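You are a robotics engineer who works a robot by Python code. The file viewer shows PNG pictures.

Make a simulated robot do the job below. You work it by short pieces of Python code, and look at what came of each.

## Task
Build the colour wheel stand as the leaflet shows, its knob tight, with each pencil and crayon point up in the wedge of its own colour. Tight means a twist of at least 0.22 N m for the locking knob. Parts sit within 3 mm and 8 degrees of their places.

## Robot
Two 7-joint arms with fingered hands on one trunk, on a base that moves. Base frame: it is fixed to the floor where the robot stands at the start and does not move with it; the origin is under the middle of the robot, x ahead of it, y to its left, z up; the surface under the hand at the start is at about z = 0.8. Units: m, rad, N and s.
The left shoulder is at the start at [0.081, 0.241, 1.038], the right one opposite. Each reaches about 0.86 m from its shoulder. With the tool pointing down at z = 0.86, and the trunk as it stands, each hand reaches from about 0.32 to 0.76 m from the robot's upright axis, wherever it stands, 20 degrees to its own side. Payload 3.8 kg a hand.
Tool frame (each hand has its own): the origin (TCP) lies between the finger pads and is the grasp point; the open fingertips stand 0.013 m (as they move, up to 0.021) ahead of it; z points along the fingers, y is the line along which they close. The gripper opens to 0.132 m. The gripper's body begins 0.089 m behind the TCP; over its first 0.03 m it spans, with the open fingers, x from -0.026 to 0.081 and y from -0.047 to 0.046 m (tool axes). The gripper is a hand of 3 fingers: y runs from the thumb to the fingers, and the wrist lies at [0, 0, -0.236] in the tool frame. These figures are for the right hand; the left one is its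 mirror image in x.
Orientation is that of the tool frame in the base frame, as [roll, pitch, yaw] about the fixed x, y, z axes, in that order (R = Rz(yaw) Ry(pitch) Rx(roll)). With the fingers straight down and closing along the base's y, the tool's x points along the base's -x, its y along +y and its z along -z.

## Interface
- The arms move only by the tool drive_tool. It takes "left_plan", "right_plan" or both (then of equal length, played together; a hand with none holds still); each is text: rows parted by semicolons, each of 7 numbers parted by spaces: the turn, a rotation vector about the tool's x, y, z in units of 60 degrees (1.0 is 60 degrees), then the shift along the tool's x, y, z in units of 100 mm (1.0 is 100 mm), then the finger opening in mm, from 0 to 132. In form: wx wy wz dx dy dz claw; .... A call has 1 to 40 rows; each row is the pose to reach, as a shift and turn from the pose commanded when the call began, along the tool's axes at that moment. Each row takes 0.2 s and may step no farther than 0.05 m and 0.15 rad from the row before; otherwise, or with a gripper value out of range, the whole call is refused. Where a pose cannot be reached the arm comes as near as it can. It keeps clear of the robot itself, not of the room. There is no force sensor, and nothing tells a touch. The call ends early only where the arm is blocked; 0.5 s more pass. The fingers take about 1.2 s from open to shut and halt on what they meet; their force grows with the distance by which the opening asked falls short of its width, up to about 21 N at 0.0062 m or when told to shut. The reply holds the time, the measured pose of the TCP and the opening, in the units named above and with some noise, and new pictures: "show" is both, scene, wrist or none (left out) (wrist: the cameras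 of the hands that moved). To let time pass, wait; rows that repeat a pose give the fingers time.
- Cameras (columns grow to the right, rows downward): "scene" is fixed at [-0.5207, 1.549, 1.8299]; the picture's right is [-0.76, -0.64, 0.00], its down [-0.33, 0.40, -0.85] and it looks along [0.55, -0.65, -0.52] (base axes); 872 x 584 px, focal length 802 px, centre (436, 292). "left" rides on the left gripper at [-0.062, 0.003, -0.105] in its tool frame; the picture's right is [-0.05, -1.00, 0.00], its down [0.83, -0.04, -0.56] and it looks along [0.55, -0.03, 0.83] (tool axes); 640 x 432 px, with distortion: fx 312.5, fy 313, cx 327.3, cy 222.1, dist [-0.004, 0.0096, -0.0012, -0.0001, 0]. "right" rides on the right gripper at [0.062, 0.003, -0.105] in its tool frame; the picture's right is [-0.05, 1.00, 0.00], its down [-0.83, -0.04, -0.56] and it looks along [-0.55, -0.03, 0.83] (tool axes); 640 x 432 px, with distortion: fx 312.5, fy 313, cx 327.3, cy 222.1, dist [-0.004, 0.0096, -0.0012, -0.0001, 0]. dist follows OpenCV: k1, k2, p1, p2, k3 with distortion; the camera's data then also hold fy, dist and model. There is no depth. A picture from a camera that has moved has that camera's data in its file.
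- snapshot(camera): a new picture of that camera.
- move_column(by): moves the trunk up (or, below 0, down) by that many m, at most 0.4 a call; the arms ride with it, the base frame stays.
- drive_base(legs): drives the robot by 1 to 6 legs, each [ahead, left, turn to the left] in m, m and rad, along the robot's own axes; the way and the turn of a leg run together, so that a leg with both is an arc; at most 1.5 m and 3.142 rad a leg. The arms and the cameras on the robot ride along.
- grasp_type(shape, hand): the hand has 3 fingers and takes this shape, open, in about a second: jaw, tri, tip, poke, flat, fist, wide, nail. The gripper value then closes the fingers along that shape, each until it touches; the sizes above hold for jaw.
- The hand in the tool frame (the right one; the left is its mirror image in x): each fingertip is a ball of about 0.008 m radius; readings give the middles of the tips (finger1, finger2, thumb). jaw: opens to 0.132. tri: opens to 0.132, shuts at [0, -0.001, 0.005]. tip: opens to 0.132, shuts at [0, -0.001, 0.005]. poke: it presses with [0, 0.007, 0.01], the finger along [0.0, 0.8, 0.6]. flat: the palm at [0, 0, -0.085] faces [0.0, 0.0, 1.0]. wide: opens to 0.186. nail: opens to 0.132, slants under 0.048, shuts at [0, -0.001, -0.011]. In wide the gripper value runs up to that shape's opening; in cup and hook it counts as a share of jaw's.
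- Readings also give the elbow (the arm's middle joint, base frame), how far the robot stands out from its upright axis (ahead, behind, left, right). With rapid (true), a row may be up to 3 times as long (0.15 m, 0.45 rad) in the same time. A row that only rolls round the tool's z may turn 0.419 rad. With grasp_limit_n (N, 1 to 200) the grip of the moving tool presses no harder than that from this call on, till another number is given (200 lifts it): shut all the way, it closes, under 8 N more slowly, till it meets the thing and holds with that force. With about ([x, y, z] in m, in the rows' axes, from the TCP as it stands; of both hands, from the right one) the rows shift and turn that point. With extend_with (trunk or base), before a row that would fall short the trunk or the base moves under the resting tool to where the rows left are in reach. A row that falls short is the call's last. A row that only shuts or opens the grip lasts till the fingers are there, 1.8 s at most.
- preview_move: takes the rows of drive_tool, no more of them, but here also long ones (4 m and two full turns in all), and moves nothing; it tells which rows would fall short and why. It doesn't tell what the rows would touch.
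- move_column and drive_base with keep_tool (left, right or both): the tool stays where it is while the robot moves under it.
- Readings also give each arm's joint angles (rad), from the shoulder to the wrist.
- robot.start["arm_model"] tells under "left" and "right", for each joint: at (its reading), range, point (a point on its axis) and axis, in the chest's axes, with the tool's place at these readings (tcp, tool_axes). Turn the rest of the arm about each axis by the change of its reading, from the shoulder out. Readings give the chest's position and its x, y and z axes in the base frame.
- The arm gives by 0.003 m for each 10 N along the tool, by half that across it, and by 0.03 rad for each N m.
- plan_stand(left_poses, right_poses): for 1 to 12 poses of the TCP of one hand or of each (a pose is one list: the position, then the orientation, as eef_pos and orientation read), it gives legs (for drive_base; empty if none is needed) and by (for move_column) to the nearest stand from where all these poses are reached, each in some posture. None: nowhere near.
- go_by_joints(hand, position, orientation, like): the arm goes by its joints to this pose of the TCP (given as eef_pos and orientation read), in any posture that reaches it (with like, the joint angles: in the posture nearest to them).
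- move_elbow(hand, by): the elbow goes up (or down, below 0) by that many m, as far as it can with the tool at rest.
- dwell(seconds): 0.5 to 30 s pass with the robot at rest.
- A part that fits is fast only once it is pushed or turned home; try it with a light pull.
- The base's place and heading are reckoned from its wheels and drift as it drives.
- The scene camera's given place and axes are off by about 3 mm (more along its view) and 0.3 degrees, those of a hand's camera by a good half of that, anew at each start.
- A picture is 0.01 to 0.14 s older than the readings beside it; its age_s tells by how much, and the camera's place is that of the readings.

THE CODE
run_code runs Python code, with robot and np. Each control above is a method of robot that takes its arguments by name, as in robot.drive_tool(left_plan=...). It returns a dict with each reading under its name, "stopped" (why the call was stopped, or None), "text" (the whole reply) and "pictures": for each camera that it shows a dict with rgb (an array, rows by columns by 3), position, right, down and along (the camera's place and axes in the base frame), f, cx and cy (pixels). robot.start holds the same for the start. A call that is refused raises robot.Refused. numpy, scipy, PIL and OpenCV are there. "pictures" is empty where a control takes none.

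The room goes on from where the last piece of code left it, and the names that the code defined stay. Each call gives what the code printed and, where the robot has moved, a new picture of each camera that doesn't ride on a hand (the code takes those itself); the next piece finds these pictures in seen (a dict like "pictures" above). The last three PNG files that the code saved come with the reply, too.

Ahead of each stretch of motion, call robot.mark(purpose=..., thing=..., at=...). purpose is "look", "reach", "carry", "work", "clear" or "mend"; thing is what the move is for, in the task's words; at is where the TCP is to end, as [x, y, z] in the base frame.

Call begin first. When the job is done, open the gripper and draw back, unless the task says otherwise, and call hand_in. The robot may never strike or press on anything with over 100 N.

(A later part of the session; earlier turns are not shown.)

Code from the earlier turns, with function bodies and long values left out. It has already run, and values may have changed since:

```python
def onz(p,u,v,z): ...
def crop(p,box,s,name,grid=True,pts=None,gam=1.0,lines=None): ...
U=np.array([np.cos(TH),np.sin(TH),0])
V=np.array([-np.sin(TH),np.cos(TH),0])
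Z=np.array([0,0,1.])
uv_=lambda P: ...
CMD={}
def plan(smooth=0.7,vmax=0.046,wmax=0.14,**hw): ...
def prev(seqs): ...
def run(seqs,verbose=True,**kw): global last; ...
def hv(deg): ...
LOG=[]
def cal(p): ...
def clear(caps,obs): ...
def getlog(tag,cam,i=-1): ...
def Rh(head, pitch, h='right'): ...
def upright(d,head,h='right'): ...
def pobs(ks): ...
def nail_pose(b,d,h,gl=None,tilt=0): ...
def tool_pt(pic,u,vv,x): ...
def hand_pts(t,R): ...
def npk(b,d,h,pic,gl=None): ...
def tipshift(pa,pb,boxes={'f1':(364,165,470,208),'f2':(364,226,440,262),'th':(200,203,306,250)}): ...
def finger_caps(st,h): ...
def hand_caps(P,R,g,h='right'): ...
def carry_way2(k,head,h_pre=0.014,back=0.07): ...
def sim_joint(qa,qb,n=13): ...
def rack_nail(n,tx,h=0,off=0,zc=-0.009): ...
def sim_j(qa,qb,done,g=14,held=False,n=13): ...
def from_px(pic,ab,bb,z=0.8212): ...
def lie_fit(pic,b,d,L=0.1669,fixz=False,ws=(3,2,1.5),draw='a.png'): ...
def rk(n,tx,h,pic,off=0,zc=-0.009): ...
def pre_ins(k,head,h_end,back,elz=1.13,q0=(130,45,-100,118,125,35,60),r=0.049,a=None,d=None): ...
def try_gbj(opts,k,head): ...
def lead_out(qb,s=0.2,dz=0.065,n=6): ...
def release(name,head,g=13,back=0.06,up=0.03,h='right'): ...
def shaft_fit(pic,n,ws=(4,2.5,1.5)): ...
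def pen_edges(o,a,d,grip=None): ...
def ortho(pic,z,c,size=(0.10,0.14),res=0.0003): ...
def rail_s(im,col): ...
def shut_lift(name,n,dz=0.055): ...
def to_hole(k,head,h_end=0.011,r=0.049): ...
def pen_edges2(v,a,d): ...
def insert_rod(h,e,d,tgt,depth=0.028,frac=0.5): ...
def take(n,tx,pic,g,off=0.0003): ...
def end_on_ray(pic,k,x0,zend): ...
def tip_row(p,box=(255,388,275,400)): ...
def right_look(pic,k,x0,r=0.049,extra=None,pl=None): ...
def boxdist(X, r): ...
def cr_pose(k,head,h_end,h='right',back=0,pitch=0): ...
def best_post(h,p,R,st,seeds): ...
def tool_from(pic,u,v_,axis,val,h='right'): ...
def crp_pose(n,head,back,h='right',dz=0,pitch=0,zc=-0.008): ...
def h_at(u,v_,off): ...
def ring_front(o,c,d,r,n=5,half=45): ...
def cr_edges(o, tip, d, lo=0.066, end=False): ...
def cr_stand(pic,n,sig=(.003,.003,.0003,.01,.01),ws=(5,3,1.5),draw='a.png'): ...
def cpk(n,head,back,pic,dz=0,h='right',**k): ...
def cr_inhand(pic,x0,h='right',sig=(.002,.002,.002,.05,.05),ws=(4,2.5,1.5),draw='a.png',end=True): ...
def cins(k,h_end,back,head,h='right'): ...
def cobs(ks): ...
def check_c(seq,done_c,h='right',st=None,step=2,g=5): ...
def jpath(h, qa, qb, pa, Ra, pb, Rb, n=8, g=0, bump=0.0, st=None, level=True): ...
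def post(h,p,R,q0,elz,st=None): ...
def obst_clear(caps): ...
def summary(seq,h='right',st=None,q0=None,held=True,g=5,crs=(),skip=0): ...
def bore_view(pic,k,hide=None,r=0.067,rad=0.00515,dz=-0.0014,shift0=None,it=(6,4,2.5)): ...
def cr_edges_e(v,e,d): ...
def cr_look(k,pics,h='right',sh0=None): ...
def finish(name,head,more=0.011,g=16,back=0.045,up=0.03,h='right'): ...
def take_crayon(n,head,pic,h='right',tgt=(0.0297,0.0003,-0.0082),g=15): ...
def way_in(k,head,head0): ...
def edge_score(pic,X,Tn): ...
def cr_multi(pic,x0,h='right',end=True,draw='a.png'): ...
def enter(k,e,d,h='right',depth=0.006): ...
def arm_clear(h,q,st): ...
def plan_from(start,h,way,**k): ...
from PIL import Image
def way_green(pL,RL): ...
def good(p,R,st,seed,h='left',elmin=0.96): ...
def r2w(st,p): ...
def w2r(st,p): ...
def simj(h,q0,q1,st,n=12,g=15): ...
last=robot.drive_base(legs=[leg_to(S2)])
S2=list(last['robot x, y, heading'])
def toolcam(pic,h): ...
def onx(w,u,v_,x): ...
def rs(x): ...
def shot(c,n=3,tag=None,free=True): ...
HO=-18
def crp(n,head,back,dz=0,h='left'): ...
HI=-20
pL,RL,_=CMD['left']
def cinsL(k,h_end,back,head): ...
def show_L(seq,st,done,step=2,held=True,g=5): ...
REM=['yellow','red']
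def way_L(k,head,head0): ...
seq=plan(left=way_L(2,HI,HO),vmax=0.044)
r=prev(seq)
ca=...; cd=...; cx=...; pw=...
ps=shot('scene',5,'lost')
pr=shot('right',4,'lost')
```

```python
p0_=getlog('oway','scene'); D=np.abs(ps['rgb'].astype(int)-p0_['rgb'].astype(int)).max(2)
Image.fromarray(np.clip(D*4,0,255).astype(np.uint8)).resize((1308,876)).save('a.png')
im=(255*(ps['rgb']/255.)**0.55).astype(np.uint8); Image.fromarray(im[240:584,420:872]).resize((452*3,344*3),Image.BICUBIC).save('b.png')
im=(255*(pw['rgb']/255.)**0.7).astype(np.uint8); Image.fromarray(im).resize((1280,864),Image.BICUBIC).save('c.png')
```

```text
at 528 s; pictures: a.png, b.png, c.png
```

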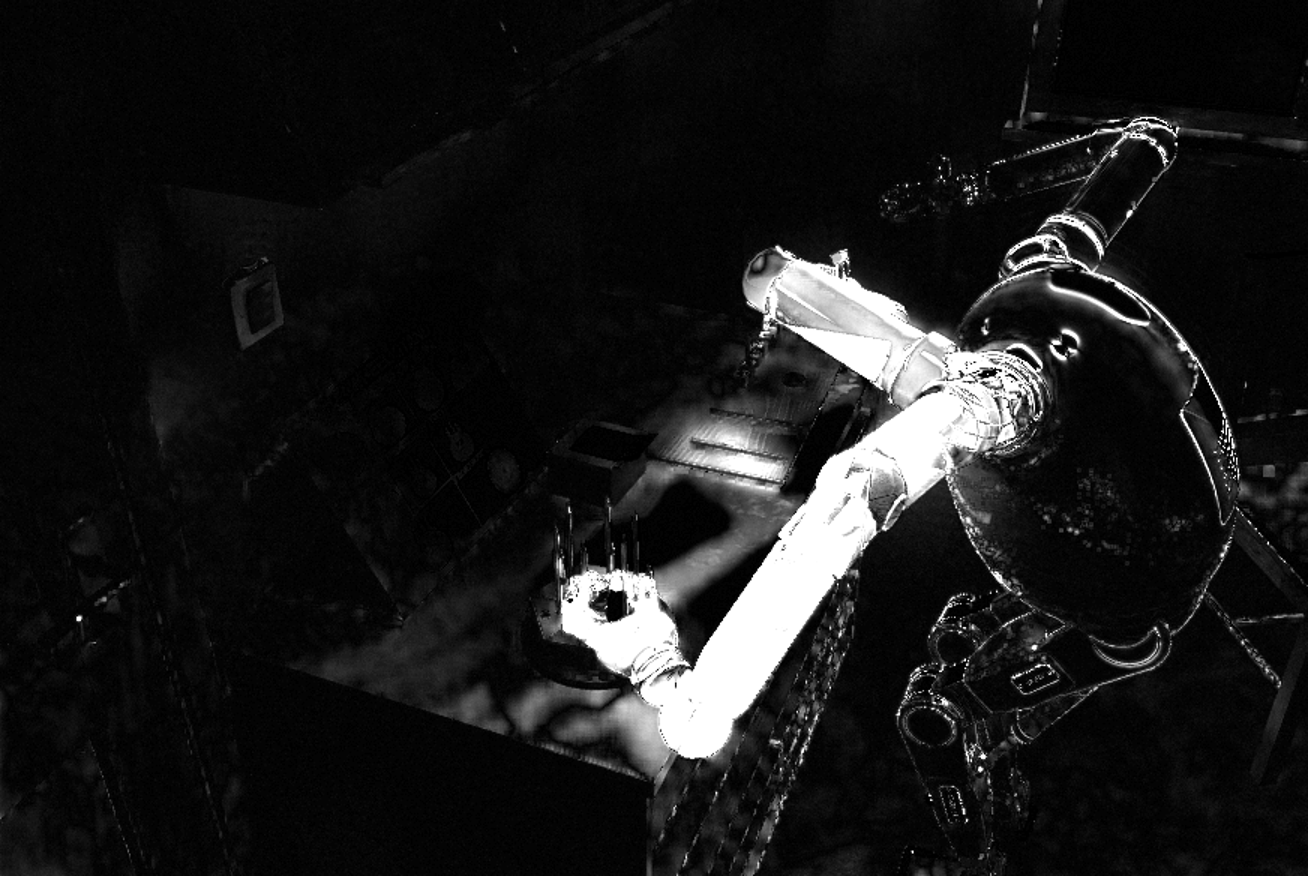

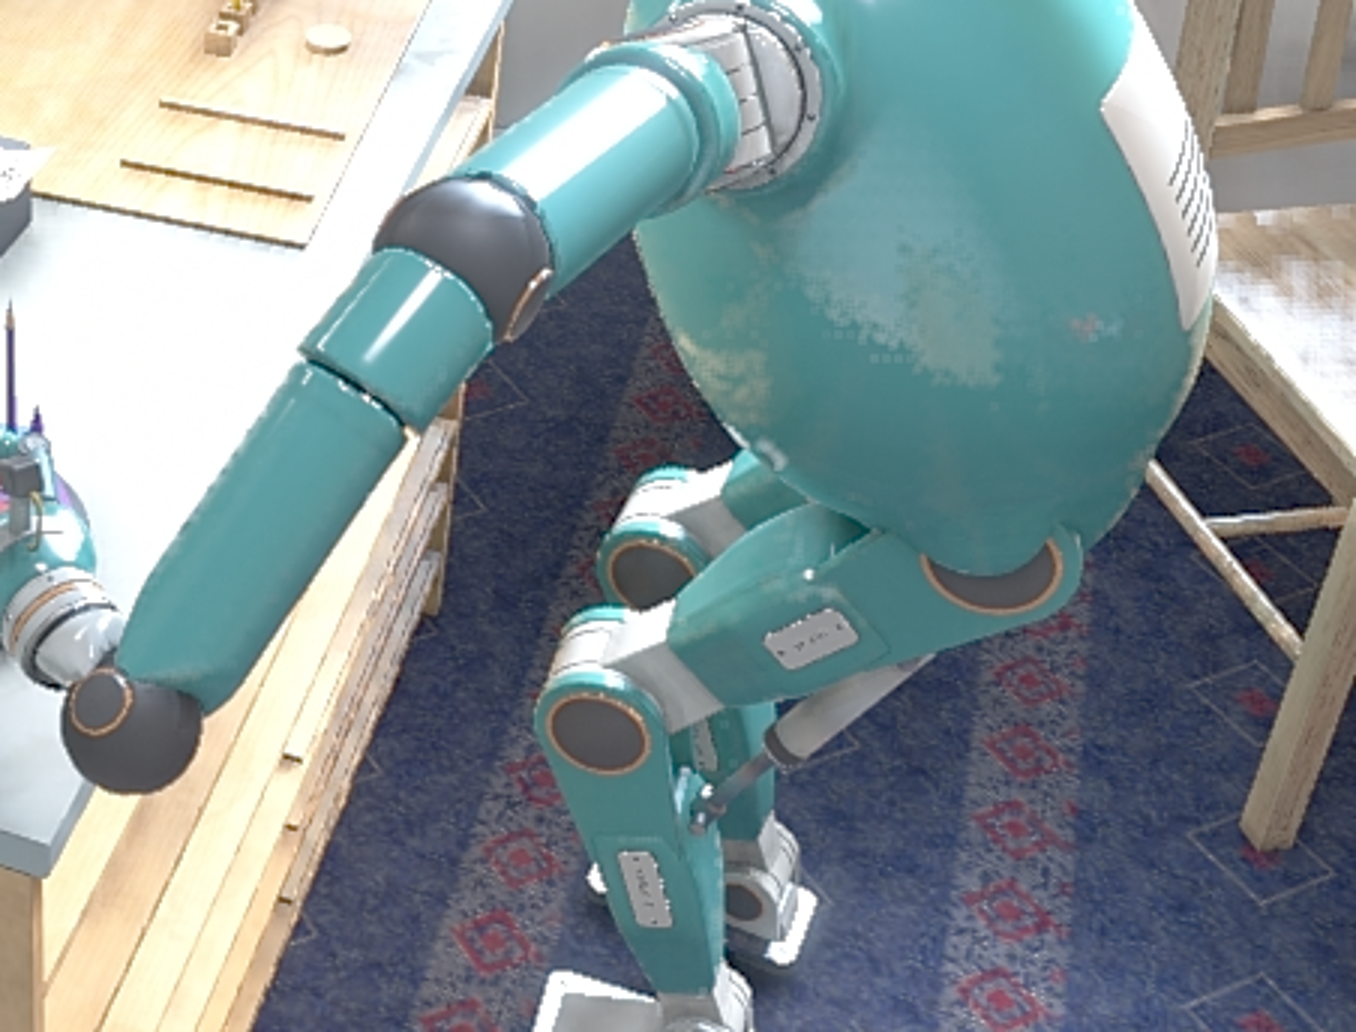

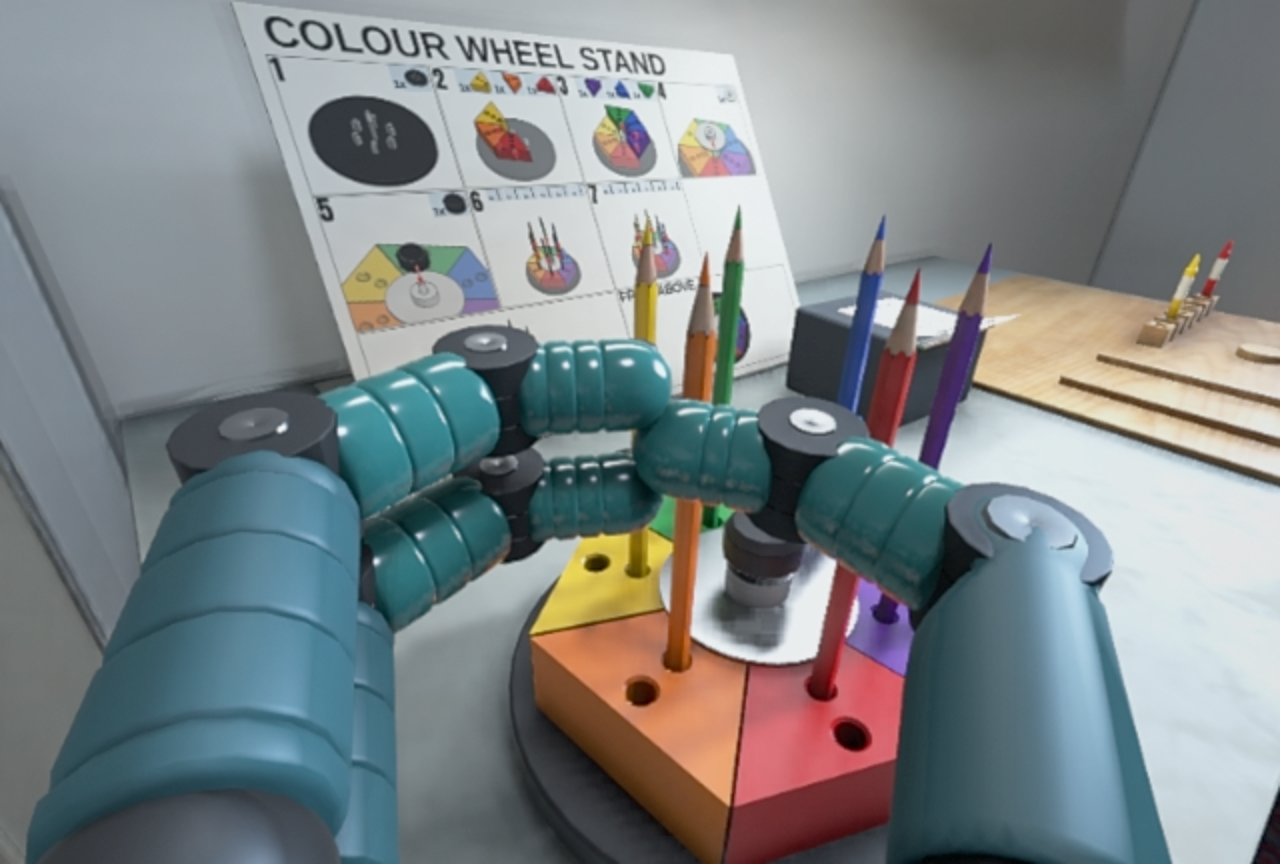

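```python
crop(pr,(0,0,220,160),6,'a.png'); crop(ps,(300,250,480,470),6,'b.png')
p1_=getlog('oway','right'); D=np.abs(pr['rgb'].astype(int)-getlog('s2','right')['rgb'].astype(int)).max(2)
Image.fromarray(np.clip(D*4,0,255).astype(np.uint8)).resize((1280,864)).save('c.png')
```

```text
at 528 s; pictures: a.png, b.png, c.png
```

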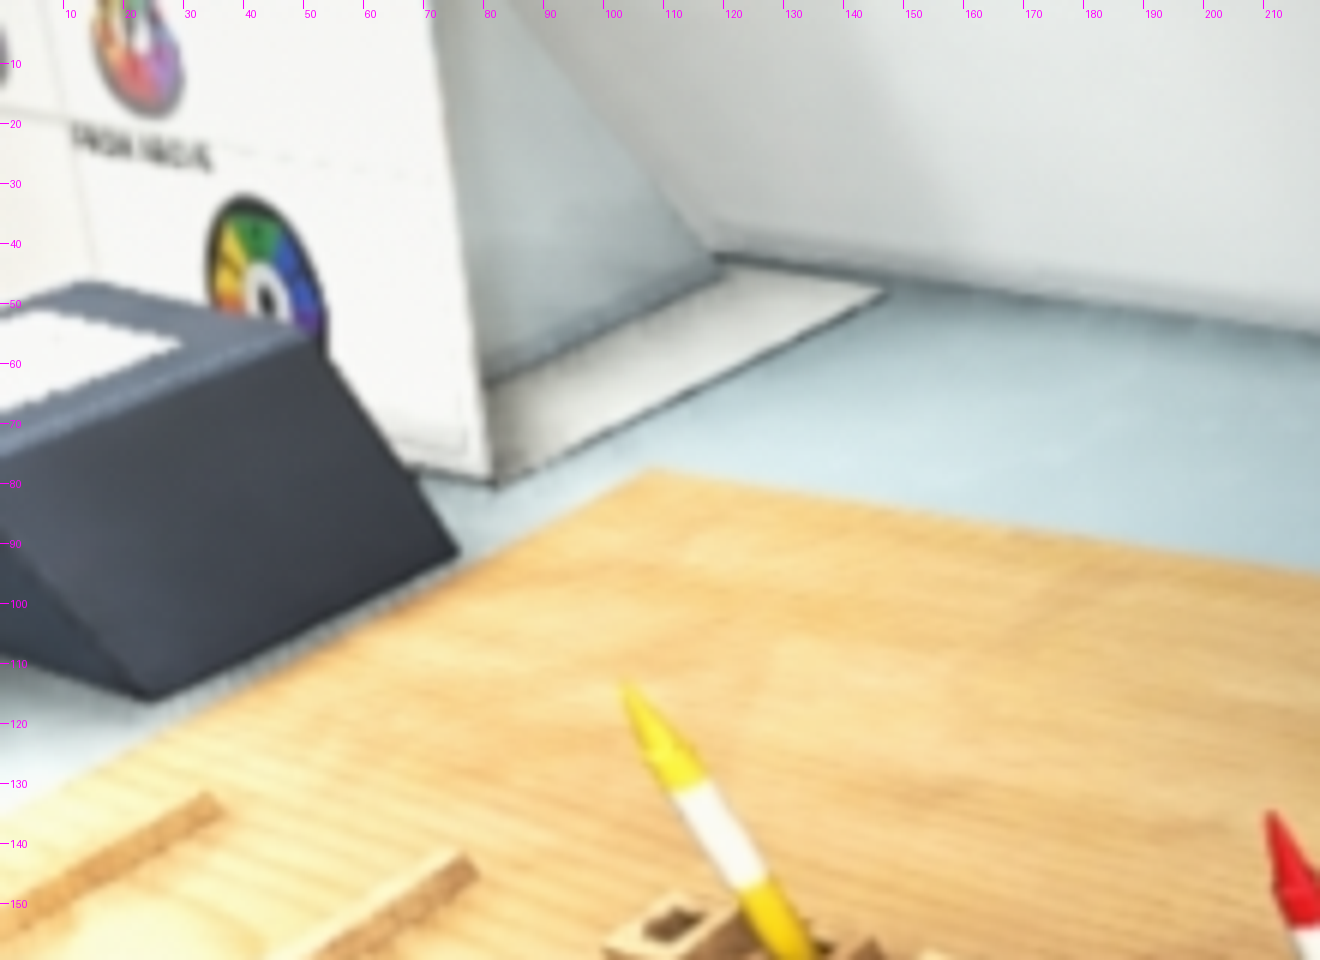

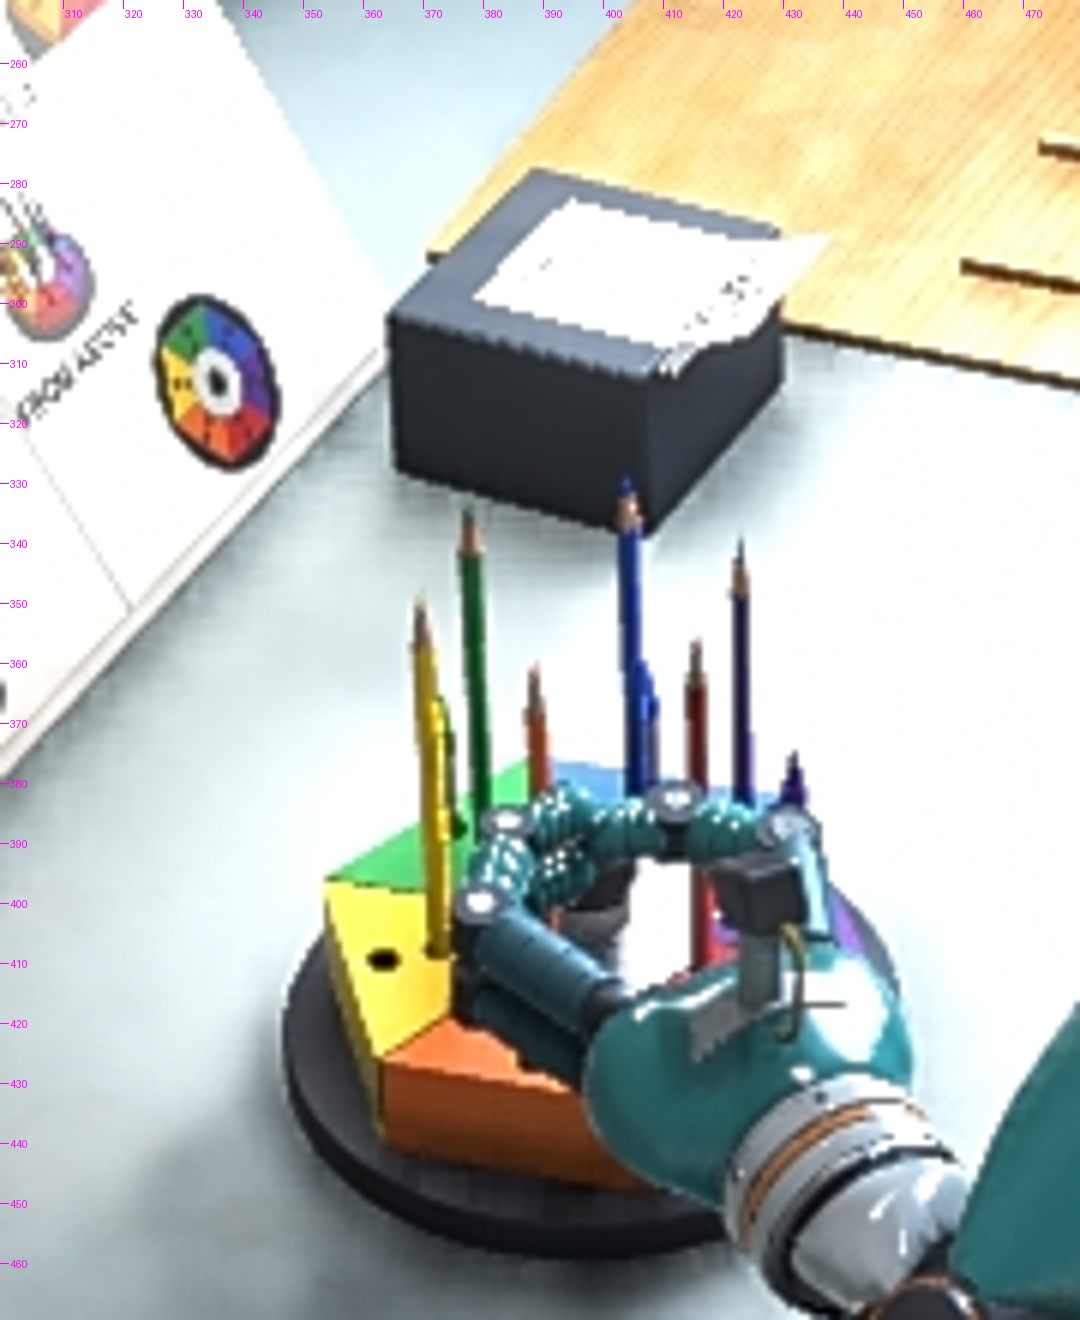

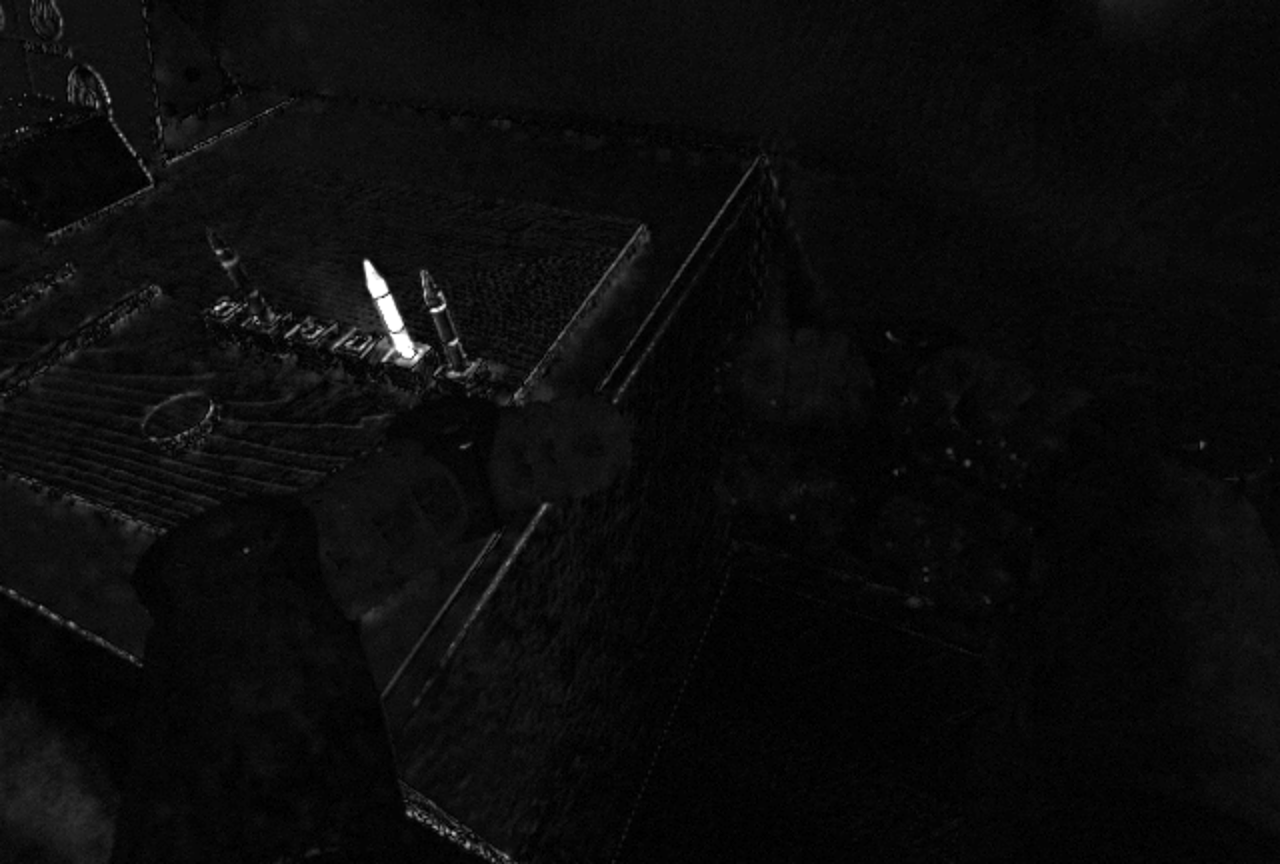

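```python
p0,R0_,_=CMD['left']
seq=plan(left=[(p0+Z*0.09-hv(HI)*0.012,Rh(HI,6,'left'),30,0.04),(np.array([0.27,0.70,1.12]),Rh(-12,32,'left'),60)])
out=show_L(seq,S2,[0,4,5],held=False,g=60); r=prev(seq)
if 'every row' in r['text']:
    robot.mark(purpose='mend',thing='orange crayon',at=[0.27,0.70,1.12])
    run(seq); pl=shot('left',4,'search'); Image.fromarray((255*(pl['rgb']/255.)**0.7).astype(np.uint8)).resize((1280,864),Image.BICUBIC).save('a.png')
```

```text
rows 8 min|q6| 69 margin 0.00 err 0.0099 min elbow 1.11 end [  55.  147.  -68.   81. -155.  -69.    0.] box 0.352 crayons 0.725
0 [0.238 0.769 0.978] [  70.  111. -115.   56. -113. -102.  -37.] el [-0.01  0.59  1.11] m 0.21 pencils 0.035 leaf 0.308
2 [0.232 0.769 1.04 ] [  51.  122.  -91.   59. -120.  -97.  -28.] el [-0.02  0.57  1.17] m 0.30 pencils 0.057 leaf 0.343
4 [0.247 0.74  1.087] [  33.  139.  -77.   72. -122.  -90.  -24.] el [-0.01  0.52  1.25] m 0.14 pencils 0.084 leaf 0.362
6 [0.267 0.705 1.116] [  53.  147.  -70.   81. -151.  -70.   -3.] el [-0.06  0.48  1.28] m 0.00 pencils 0.105 leaf 0.368
7 [0.27 0.7  1.12] [  55.  147.  -68.   81. -155.  -69.    0.] el [-0.06  0.48  1.27] m 0.00 pencils 0.109 leaf 0.369
rows 8 | every row is in reach
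left fingertips at the last pose, as now bent (base frame): [[0.268, 0.705, 1.136], [0.255, 0.707, 1.116], [0.258, 0.696, 1.127]]
left t=530.7 pos [0.2725 0.6991 1.1207] err mm [ 2.5 -0.9  0.7] rot deg [-0.   -0.1  -0.15] grip 0.0575 q [  60.  147.  -67.   81. -160.  -67.    4.]
at 531 s; pictures: scene, a.png
```

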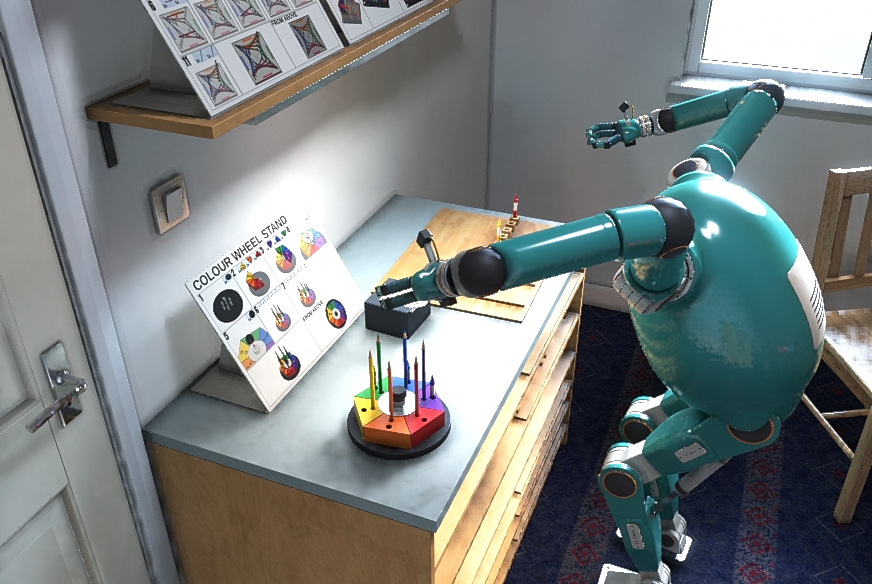

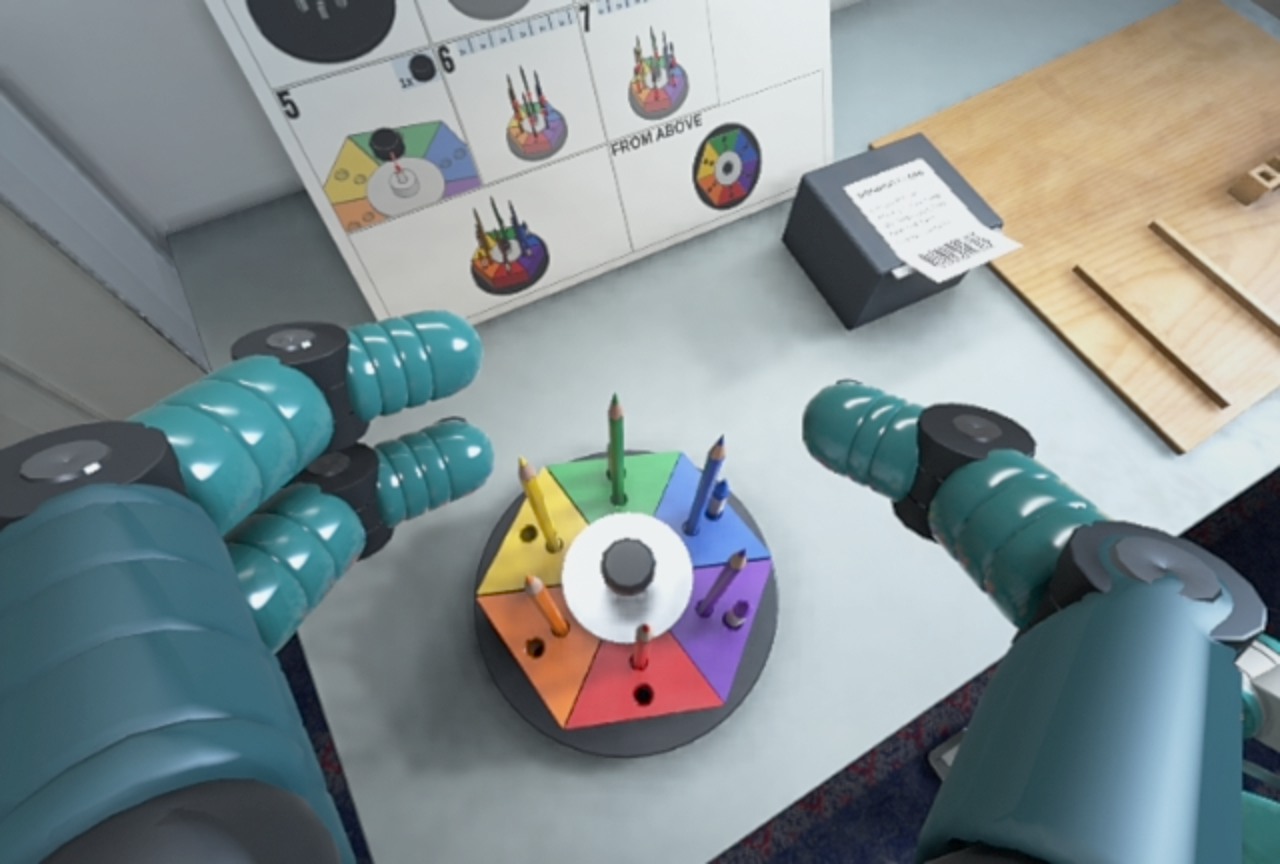

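```python
ps=shot('scene',5,'search')
views=[cal(ps),cal(pl),cal(pr),cal(pw)]
def blocked_box(o,X):
    o_=np.array([o@U,o@V,o[2]]); X_=np.stack([X@U,X@V,X[:,2]],1); lo=np.array([0.592,0.186,0.8]);hi=np.array([0.70,0.307,0.885]); d=X_-o_
    t1=(lo-o_)/d;t2=(hi-o_)/d; tn=np.minimum(t1,t2).max(1); tf=np.maximum(t1,t2).min(1); return (tn<tf)&(tn<1)
uu,vv=np.meshgrid(np.arange(0.70,0.76,0.008),np.arange(0.12,0.34,0.01)); X=uu.ravel()[:,None]*U+vv.ravel()[:,None]*V+Z*0.808
vis=np.zeros(len(X),bool)
for v in views: vis|=~blocked_box(v['position'],X)
for j,row in enumerate(vis.reshape(uu.shape)): print('v %.2f'%vv[j,0],''.join('.' if a else '#' for a in row))
crop(pl,(370,50,480,150),9,'a.png'); crop(ps,(340,270,400,340),14,'b.png')
im=dict(pl); im['rgb']=(255*(pl['rgb']/255.)**0.45).astype(np.uint8); crop(im,(120,280,640,432),2,'c.png')
```

```text
v 0.12 ........
v 0.13 ........
v 0.14 ........
v 0.15 ........
v 0.16 ........
v 0.17 ........
v 0.18 ........
v 0.19 #.......
v 0.20 #.......
v 0.21 ##......
v 0.22 ##......
v 0.23 ###.....
v 0.24 ####....
v 0.25 ####....
v 0.26 ####....
v 0.27 ###.....
v 0.28 ##......
v 0.29 ##......
v 0.30 #.......
v 0.31 ........
v 0.32 ........
v 0.33 ........
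v 0.34 ........
at 531 s; pictures: a.png, b.png, c.png
```

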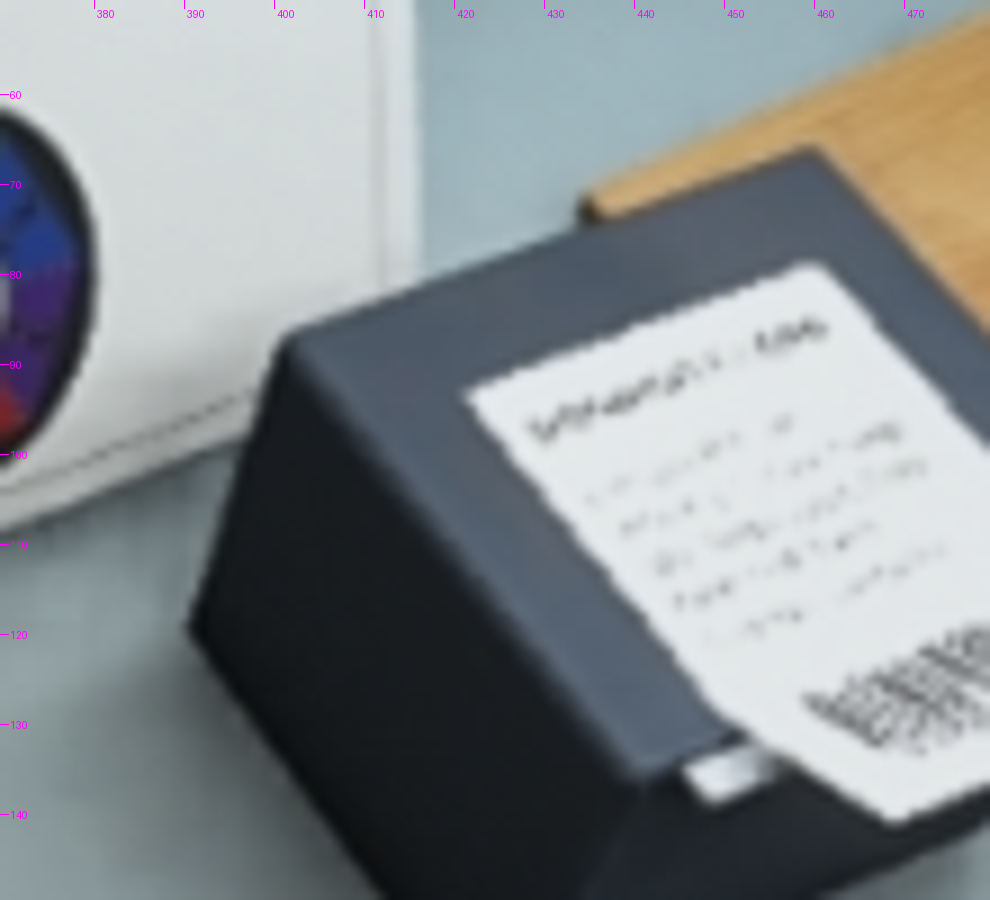

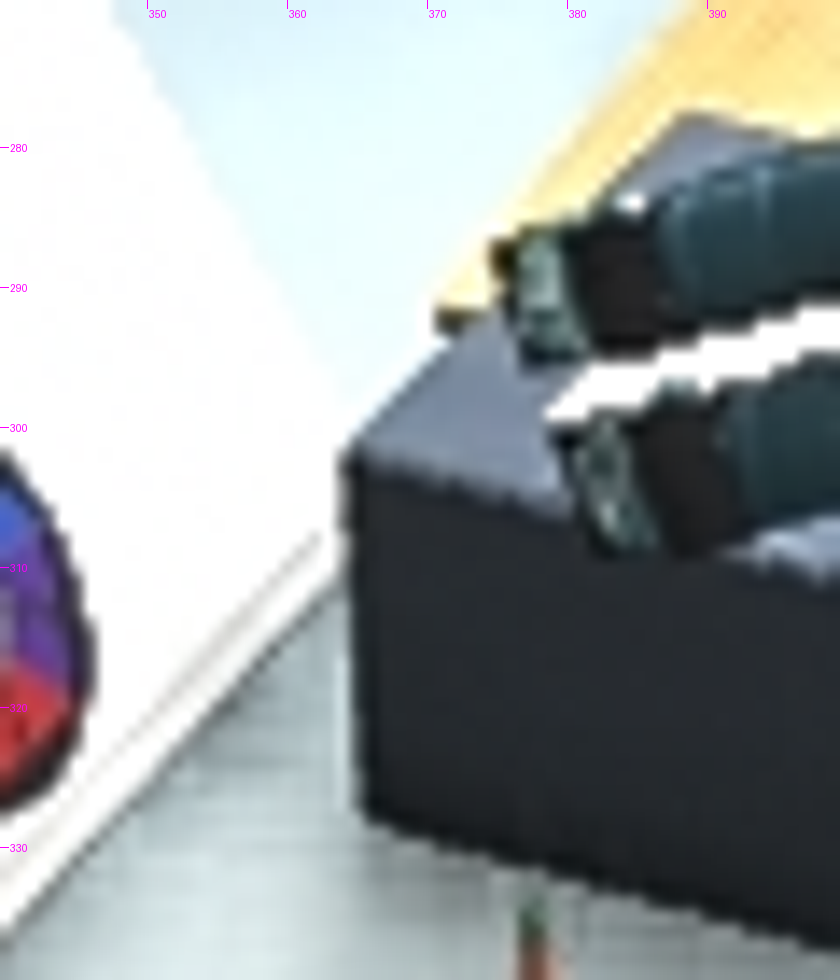

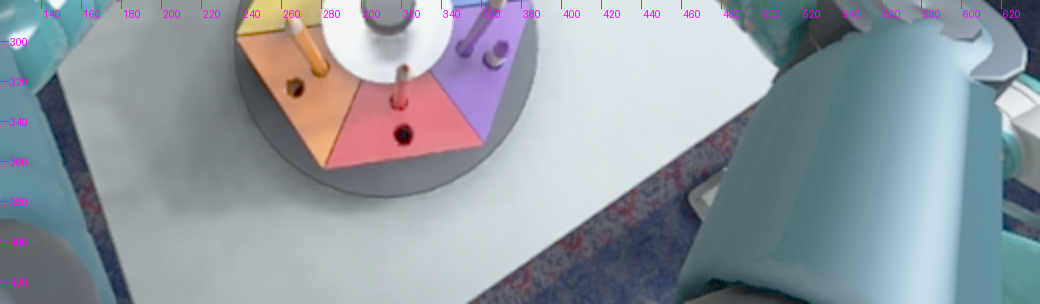

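```python
for tgt,hd,pt in (((0.03,0.98,1.06),30,30),((0.03,0.98,1.03),35,40),((0.0,0.95,1.0),30,45),((0.05,1.0,1.0),40,40)):
    seq=plan(left=[(np.array([0.14,0.87,1.10]),Rh((hd-12)/2,(pt+32)/2,'left'),100),(np.array(tgt),Rh(hd,pt,'left'),132)])
    print(tgt,hd,pt,uv_(np.array(tgt)).round(2)); out=summary(seq,'left',st=S2,held=False,g=132); r=prev(seq)
```

```text
(0.03, 0.98, 1.06) 30 30 [0.32 0.93 1.06]
rows 11 min|q6| 69 margin 0.00 err 0.0115 min elbow 1.11 end [-36. 104. -92.  11. -56. -84.  14.] box 0.343 crayons 9.000
rows 11 | left hand would fall short: row 10, 11 (row 10: the arm is stretched; short by 0.03 m and 0.07 rad; the last pose is in reach with the trunk moved by 0.1 m; with extend_with the robot looks for a place from which the rows are in reach)
left fingertips at the last pose, as now bent (base frame): [[0.014, 1.015, 1.072], [0.004, 1.009, 1.051], [0.046, 0.945, 1.062]]
(0.03, 0.98, 1.03) 35 40 [0.32 0.93 1.03]
rows 11 min|q6| 69 margin 0.00 err 0.0095 min elbow 1.12 end [-27. 107. -98.  11. -70. -82.  19.] box 0.343 crayons 9.000
rows 11 | left hand would fall short: row 10, 11 (row 10: joint 3 at its end (1 is at the shoulder); short by 0.018 m and 0.035 rad; the last pose is in reach with the trunk moved by 0.05 m; with extend_with the robot looks for a place from which the rows are in reach)
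left fingertips at the last pose, as now bent (base frame): [[0.013, 1.014, 1.041], [0.0, 1.005, 1.023], [0.05, 0.946, 1.032]]
(0.0, 0.95, 1.0) 30 45 [0.28 0.91 1.  ]
rows 12 min|q6| 69 margin 0.00 err 0.0093 min elbow 1.12 end [ -20.  109. -103.   22.  -75.  -90.    8.] box 0.343 crayons 9.000
rows 12 | every row is in reach
left fingertips at the last pose, as now bent (base frame): [[-0.014, 0.986, 1.011], [-0.028, 0.978, 0.994], [0.017, 0.915, 1.003]]
(0.05, 1.0, 1.0) 40 40 [0.35 0.94 1.  ]
rows 11 min|q6| 69 margin 0.00 err 0.0098 min elbow 1.11 end [  -5.  109.  -87.   15. -103.  -72.   21.] box 0.343 crayons 9.000
rows 11 | every row is in reach
left fingertips at the last pose, as now bent (base frame): [[0.03, 1.033, 1.011], [0.018, 1.023, 0.993], [0.073, 0.968, 1.002]]
at 531 s; pictures: scene
```

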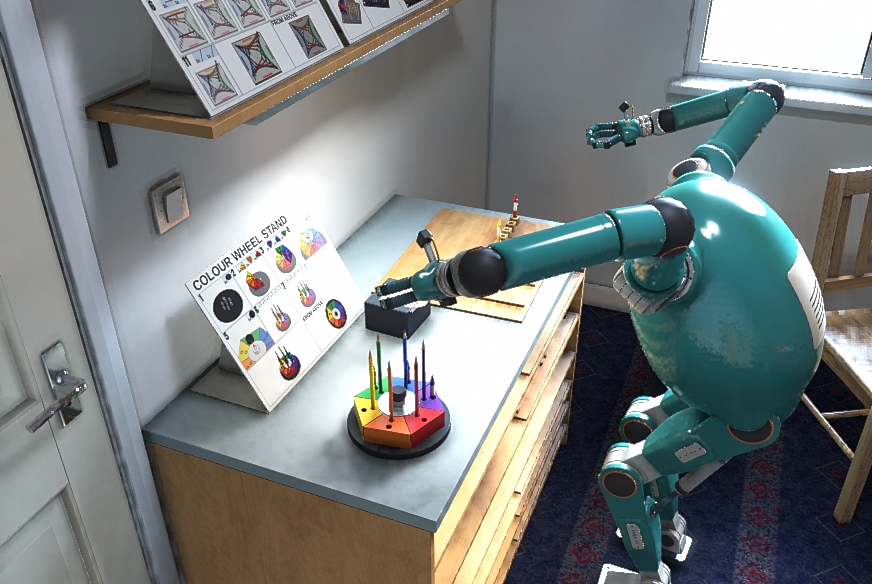

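```python
seq=plan(left=[(np.array([0.14,0.86,1.09]),Rh(12,36,'left'),100),(np.array([0.02,0.96,1.0]),Rh(35,42,'left'),132)])
out=show_L(seq,S2,[0,4,5],held=False,g=132,step=3); r=prev(seq)
if 'every row' in r['text']:
    robot.mark(purpose='mend',thing='orange crayon',at=[0.02,0.96,1.0])
    run(seq); pl=shot('left',5,'search2'); Image.fromarray((255*(pl['rgb']/255.)**0.7).astype(np.uint8)).resize((1280,864),Image.BICUBIC).save('a.png')
```

```text
rows 11 min|q6| 69 margin 0.00 err 0.0098 min elbow 1.15 end [  -1.  118. -103.   37.  -91.  -81.    4.] box 0.343 crayons 0.707
0 [0.264 0.708 1.119] [  55.  147.  -69.   80. -155.  -69.    0.] el [-0.06  0.48  1.27] m 0.00 pencils 0.114 leaf 0.372
3 [0.19  0.798 1.102] [  31.  146.  -84.   68. -127.  -80.  -10.] el [-0.    0.49  1.28] m 0.00 pencils 0.119 leaf 9.000
6 [0.105 0.889 1.063] [  18.  134.  -97.   53. -110.  -84.   -6.] el [0.01 0.54 1.23] m 0.19 pencils 0.160 leaf 9.000
9 [0.027 0.954 1.005] [   5.  120. -104.   39.  -95.  -81.    3.] el [-0.01  0.58  1.16] m 0.44 pencils 0.225 leaf 9.000
10 [0.02 0.96 1.  ] [  -1.  118. -103.   37.  -91.  -81.    4.] el [-0.01  0.58  1.15] m 0.49 pencils 0.232 leaf 9.000
rows 11 | every row is in reach
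left fingertips at the last pose, as now bent (base frame): [[0.003, 0.994, 1.011], [-0.01, 0.985, 0.993], [0.04, 0.926, 1.003]]
left t=533.4 pos [0.0208 0.9614 1.    ] err mm [0.8 1.4 0. ] rot deg [0.05 0.23 0.01] grip 0.132 q [  56.  120. -127.   31. -124.  -74.    9.]
at 533 s; pictures: scene, a.png
```

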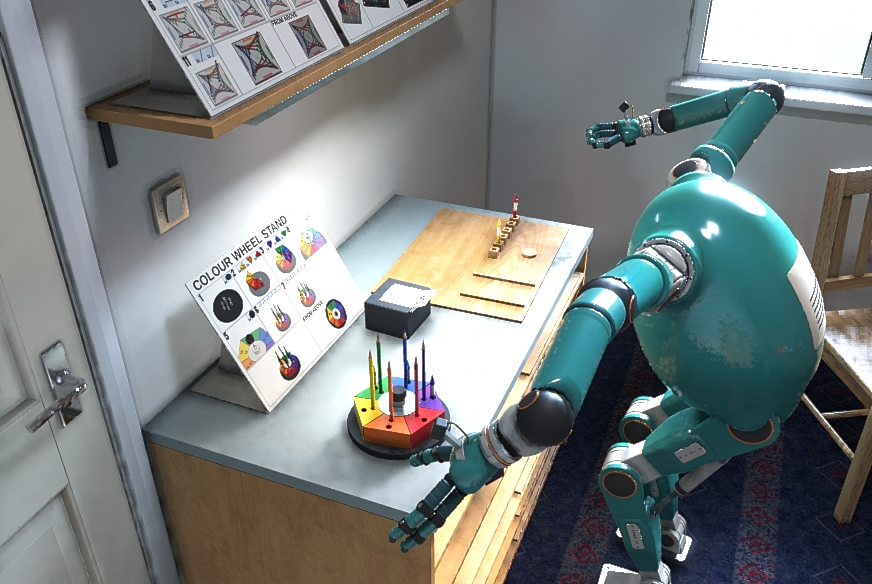

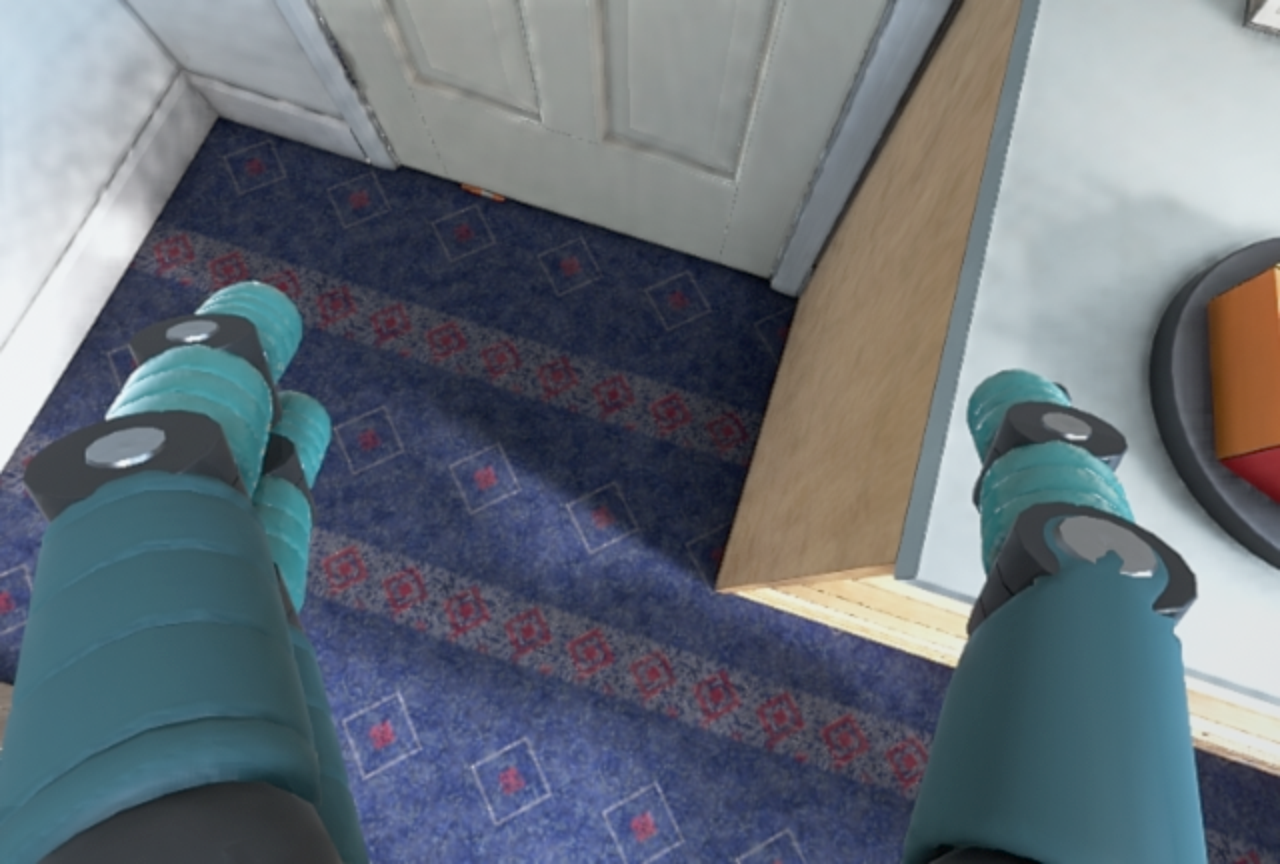

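```python
pl=shot('left',8,'search2'); v=cal(pl)
im=dict(pl); im['rgb']=(255*(pl['rgb']/255.)**0.7).astype(np.uint8); crop(im,(170,60,290,130),10,'a.png')
for nm,px,z in (('cr a',(231,93.5),0.005),('cr b',(251.5,100),0.005),('corner',(109,59),0),('door l',(198,84),0),('door r',(386,139),0),('frame r',(398,148),0),('cab corner',(357.5,296),0),('left wall',(0,236),0),('top corner',(457,289),0.80)):
    X=onz(v,*px,z); print(nm,X.round(3),uv_(X).round(3))
```

```text
cr a [0.429 1.707 0.005] [0.917 1.502 0.005]
cr b [0.457 1.623 0.005] [0.919 1.414 0.005]
corner [0.245 2.203 0.   ] [0.889 2.03  0.   ]
door l [0.382 1.843 0.   ] [0.913 1.647 0.   ]
door r [0.652 1.095 0.   ] [0.948 0.852 0.   ]
frame r [0.649 1.035 0.   ] [0.928 0.796 0.   ]
cab corner [0.089 0.834 0.   ] [0.333 0.77  0.   ]
left wall [-0.496  1.955  0.   ] [0.108 2.014 0.   ]
top corner [0.083 0.834 0.8  ] [0.327 0.772 0.8  ]
at 533 s; pictures: a.png
```

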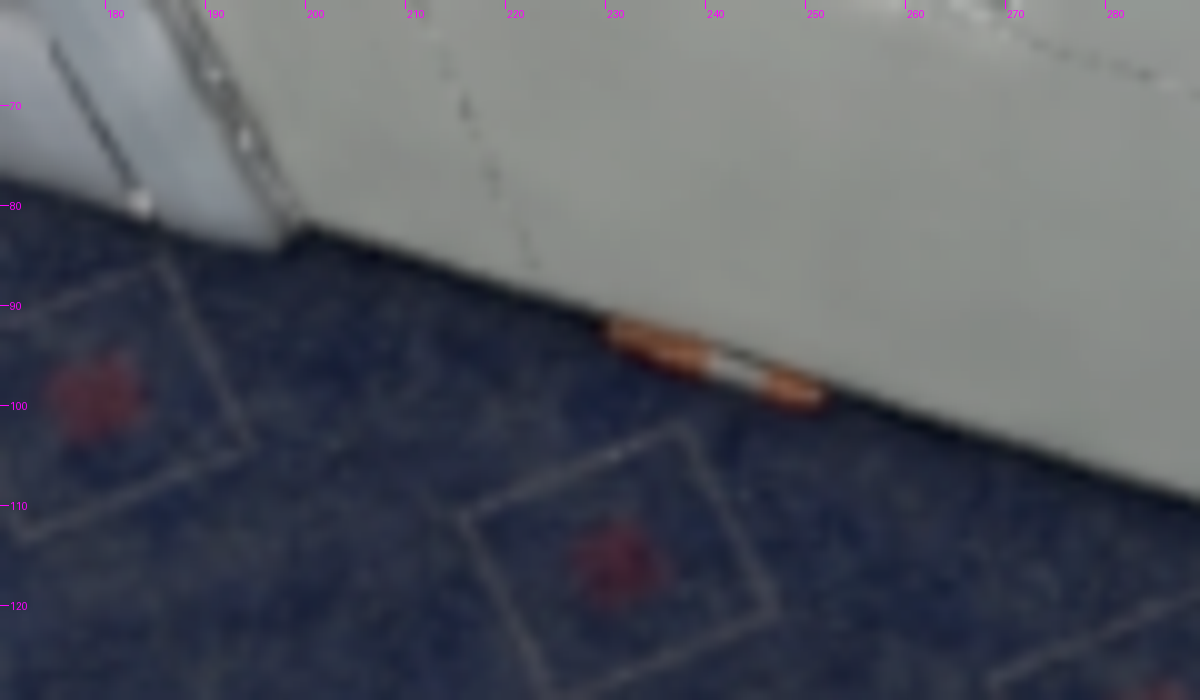

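```python
def mont(ids,box,s,fn,cols=3):
    ims=[np.array(Image.fromarray(LOG[i]['rgb'][box[1]:box[3],box[0]:box[2]]).resize(((box[2]-box[0])*s,(box[3]-box[1])*s),Image.BICUBIC)) for i in ids]
    while len(ims)%cols: ims.append(ims[0]*0)
    Image.fromarray(np.vstack([np.hstack(ims[i:i+cols]) for i in range(0,len(ims),cols)])).save(fn)
mont([153,156,160,176,178,179],(210,100,450,330),2,'a.png'); mont([195,196,205,206,214,218],(210,100,450,330),2,'b.png')
for i in (153,178,179): print(np.array(LOG[i]['st']['right_fingertips']))
```

```text
[[ 0.0121  0.0109  0.0055]
 [-0.0118  0.0103  0.0056]
 [-0.0005 -0.0115  0.0049]]
[[ 0.0119  0.0099  0.0049]
 [-0.0123  0.01    0.0052]
 [-0.0002 -0.0096  0.0034]]
[[ 0.0122  0.0041  0.0054]
 [-0.012   0.0038  0.0052]
 [ 0.0003 -0.0054  0.0041]]
at 533 s; pictures: a.png, b.png
```

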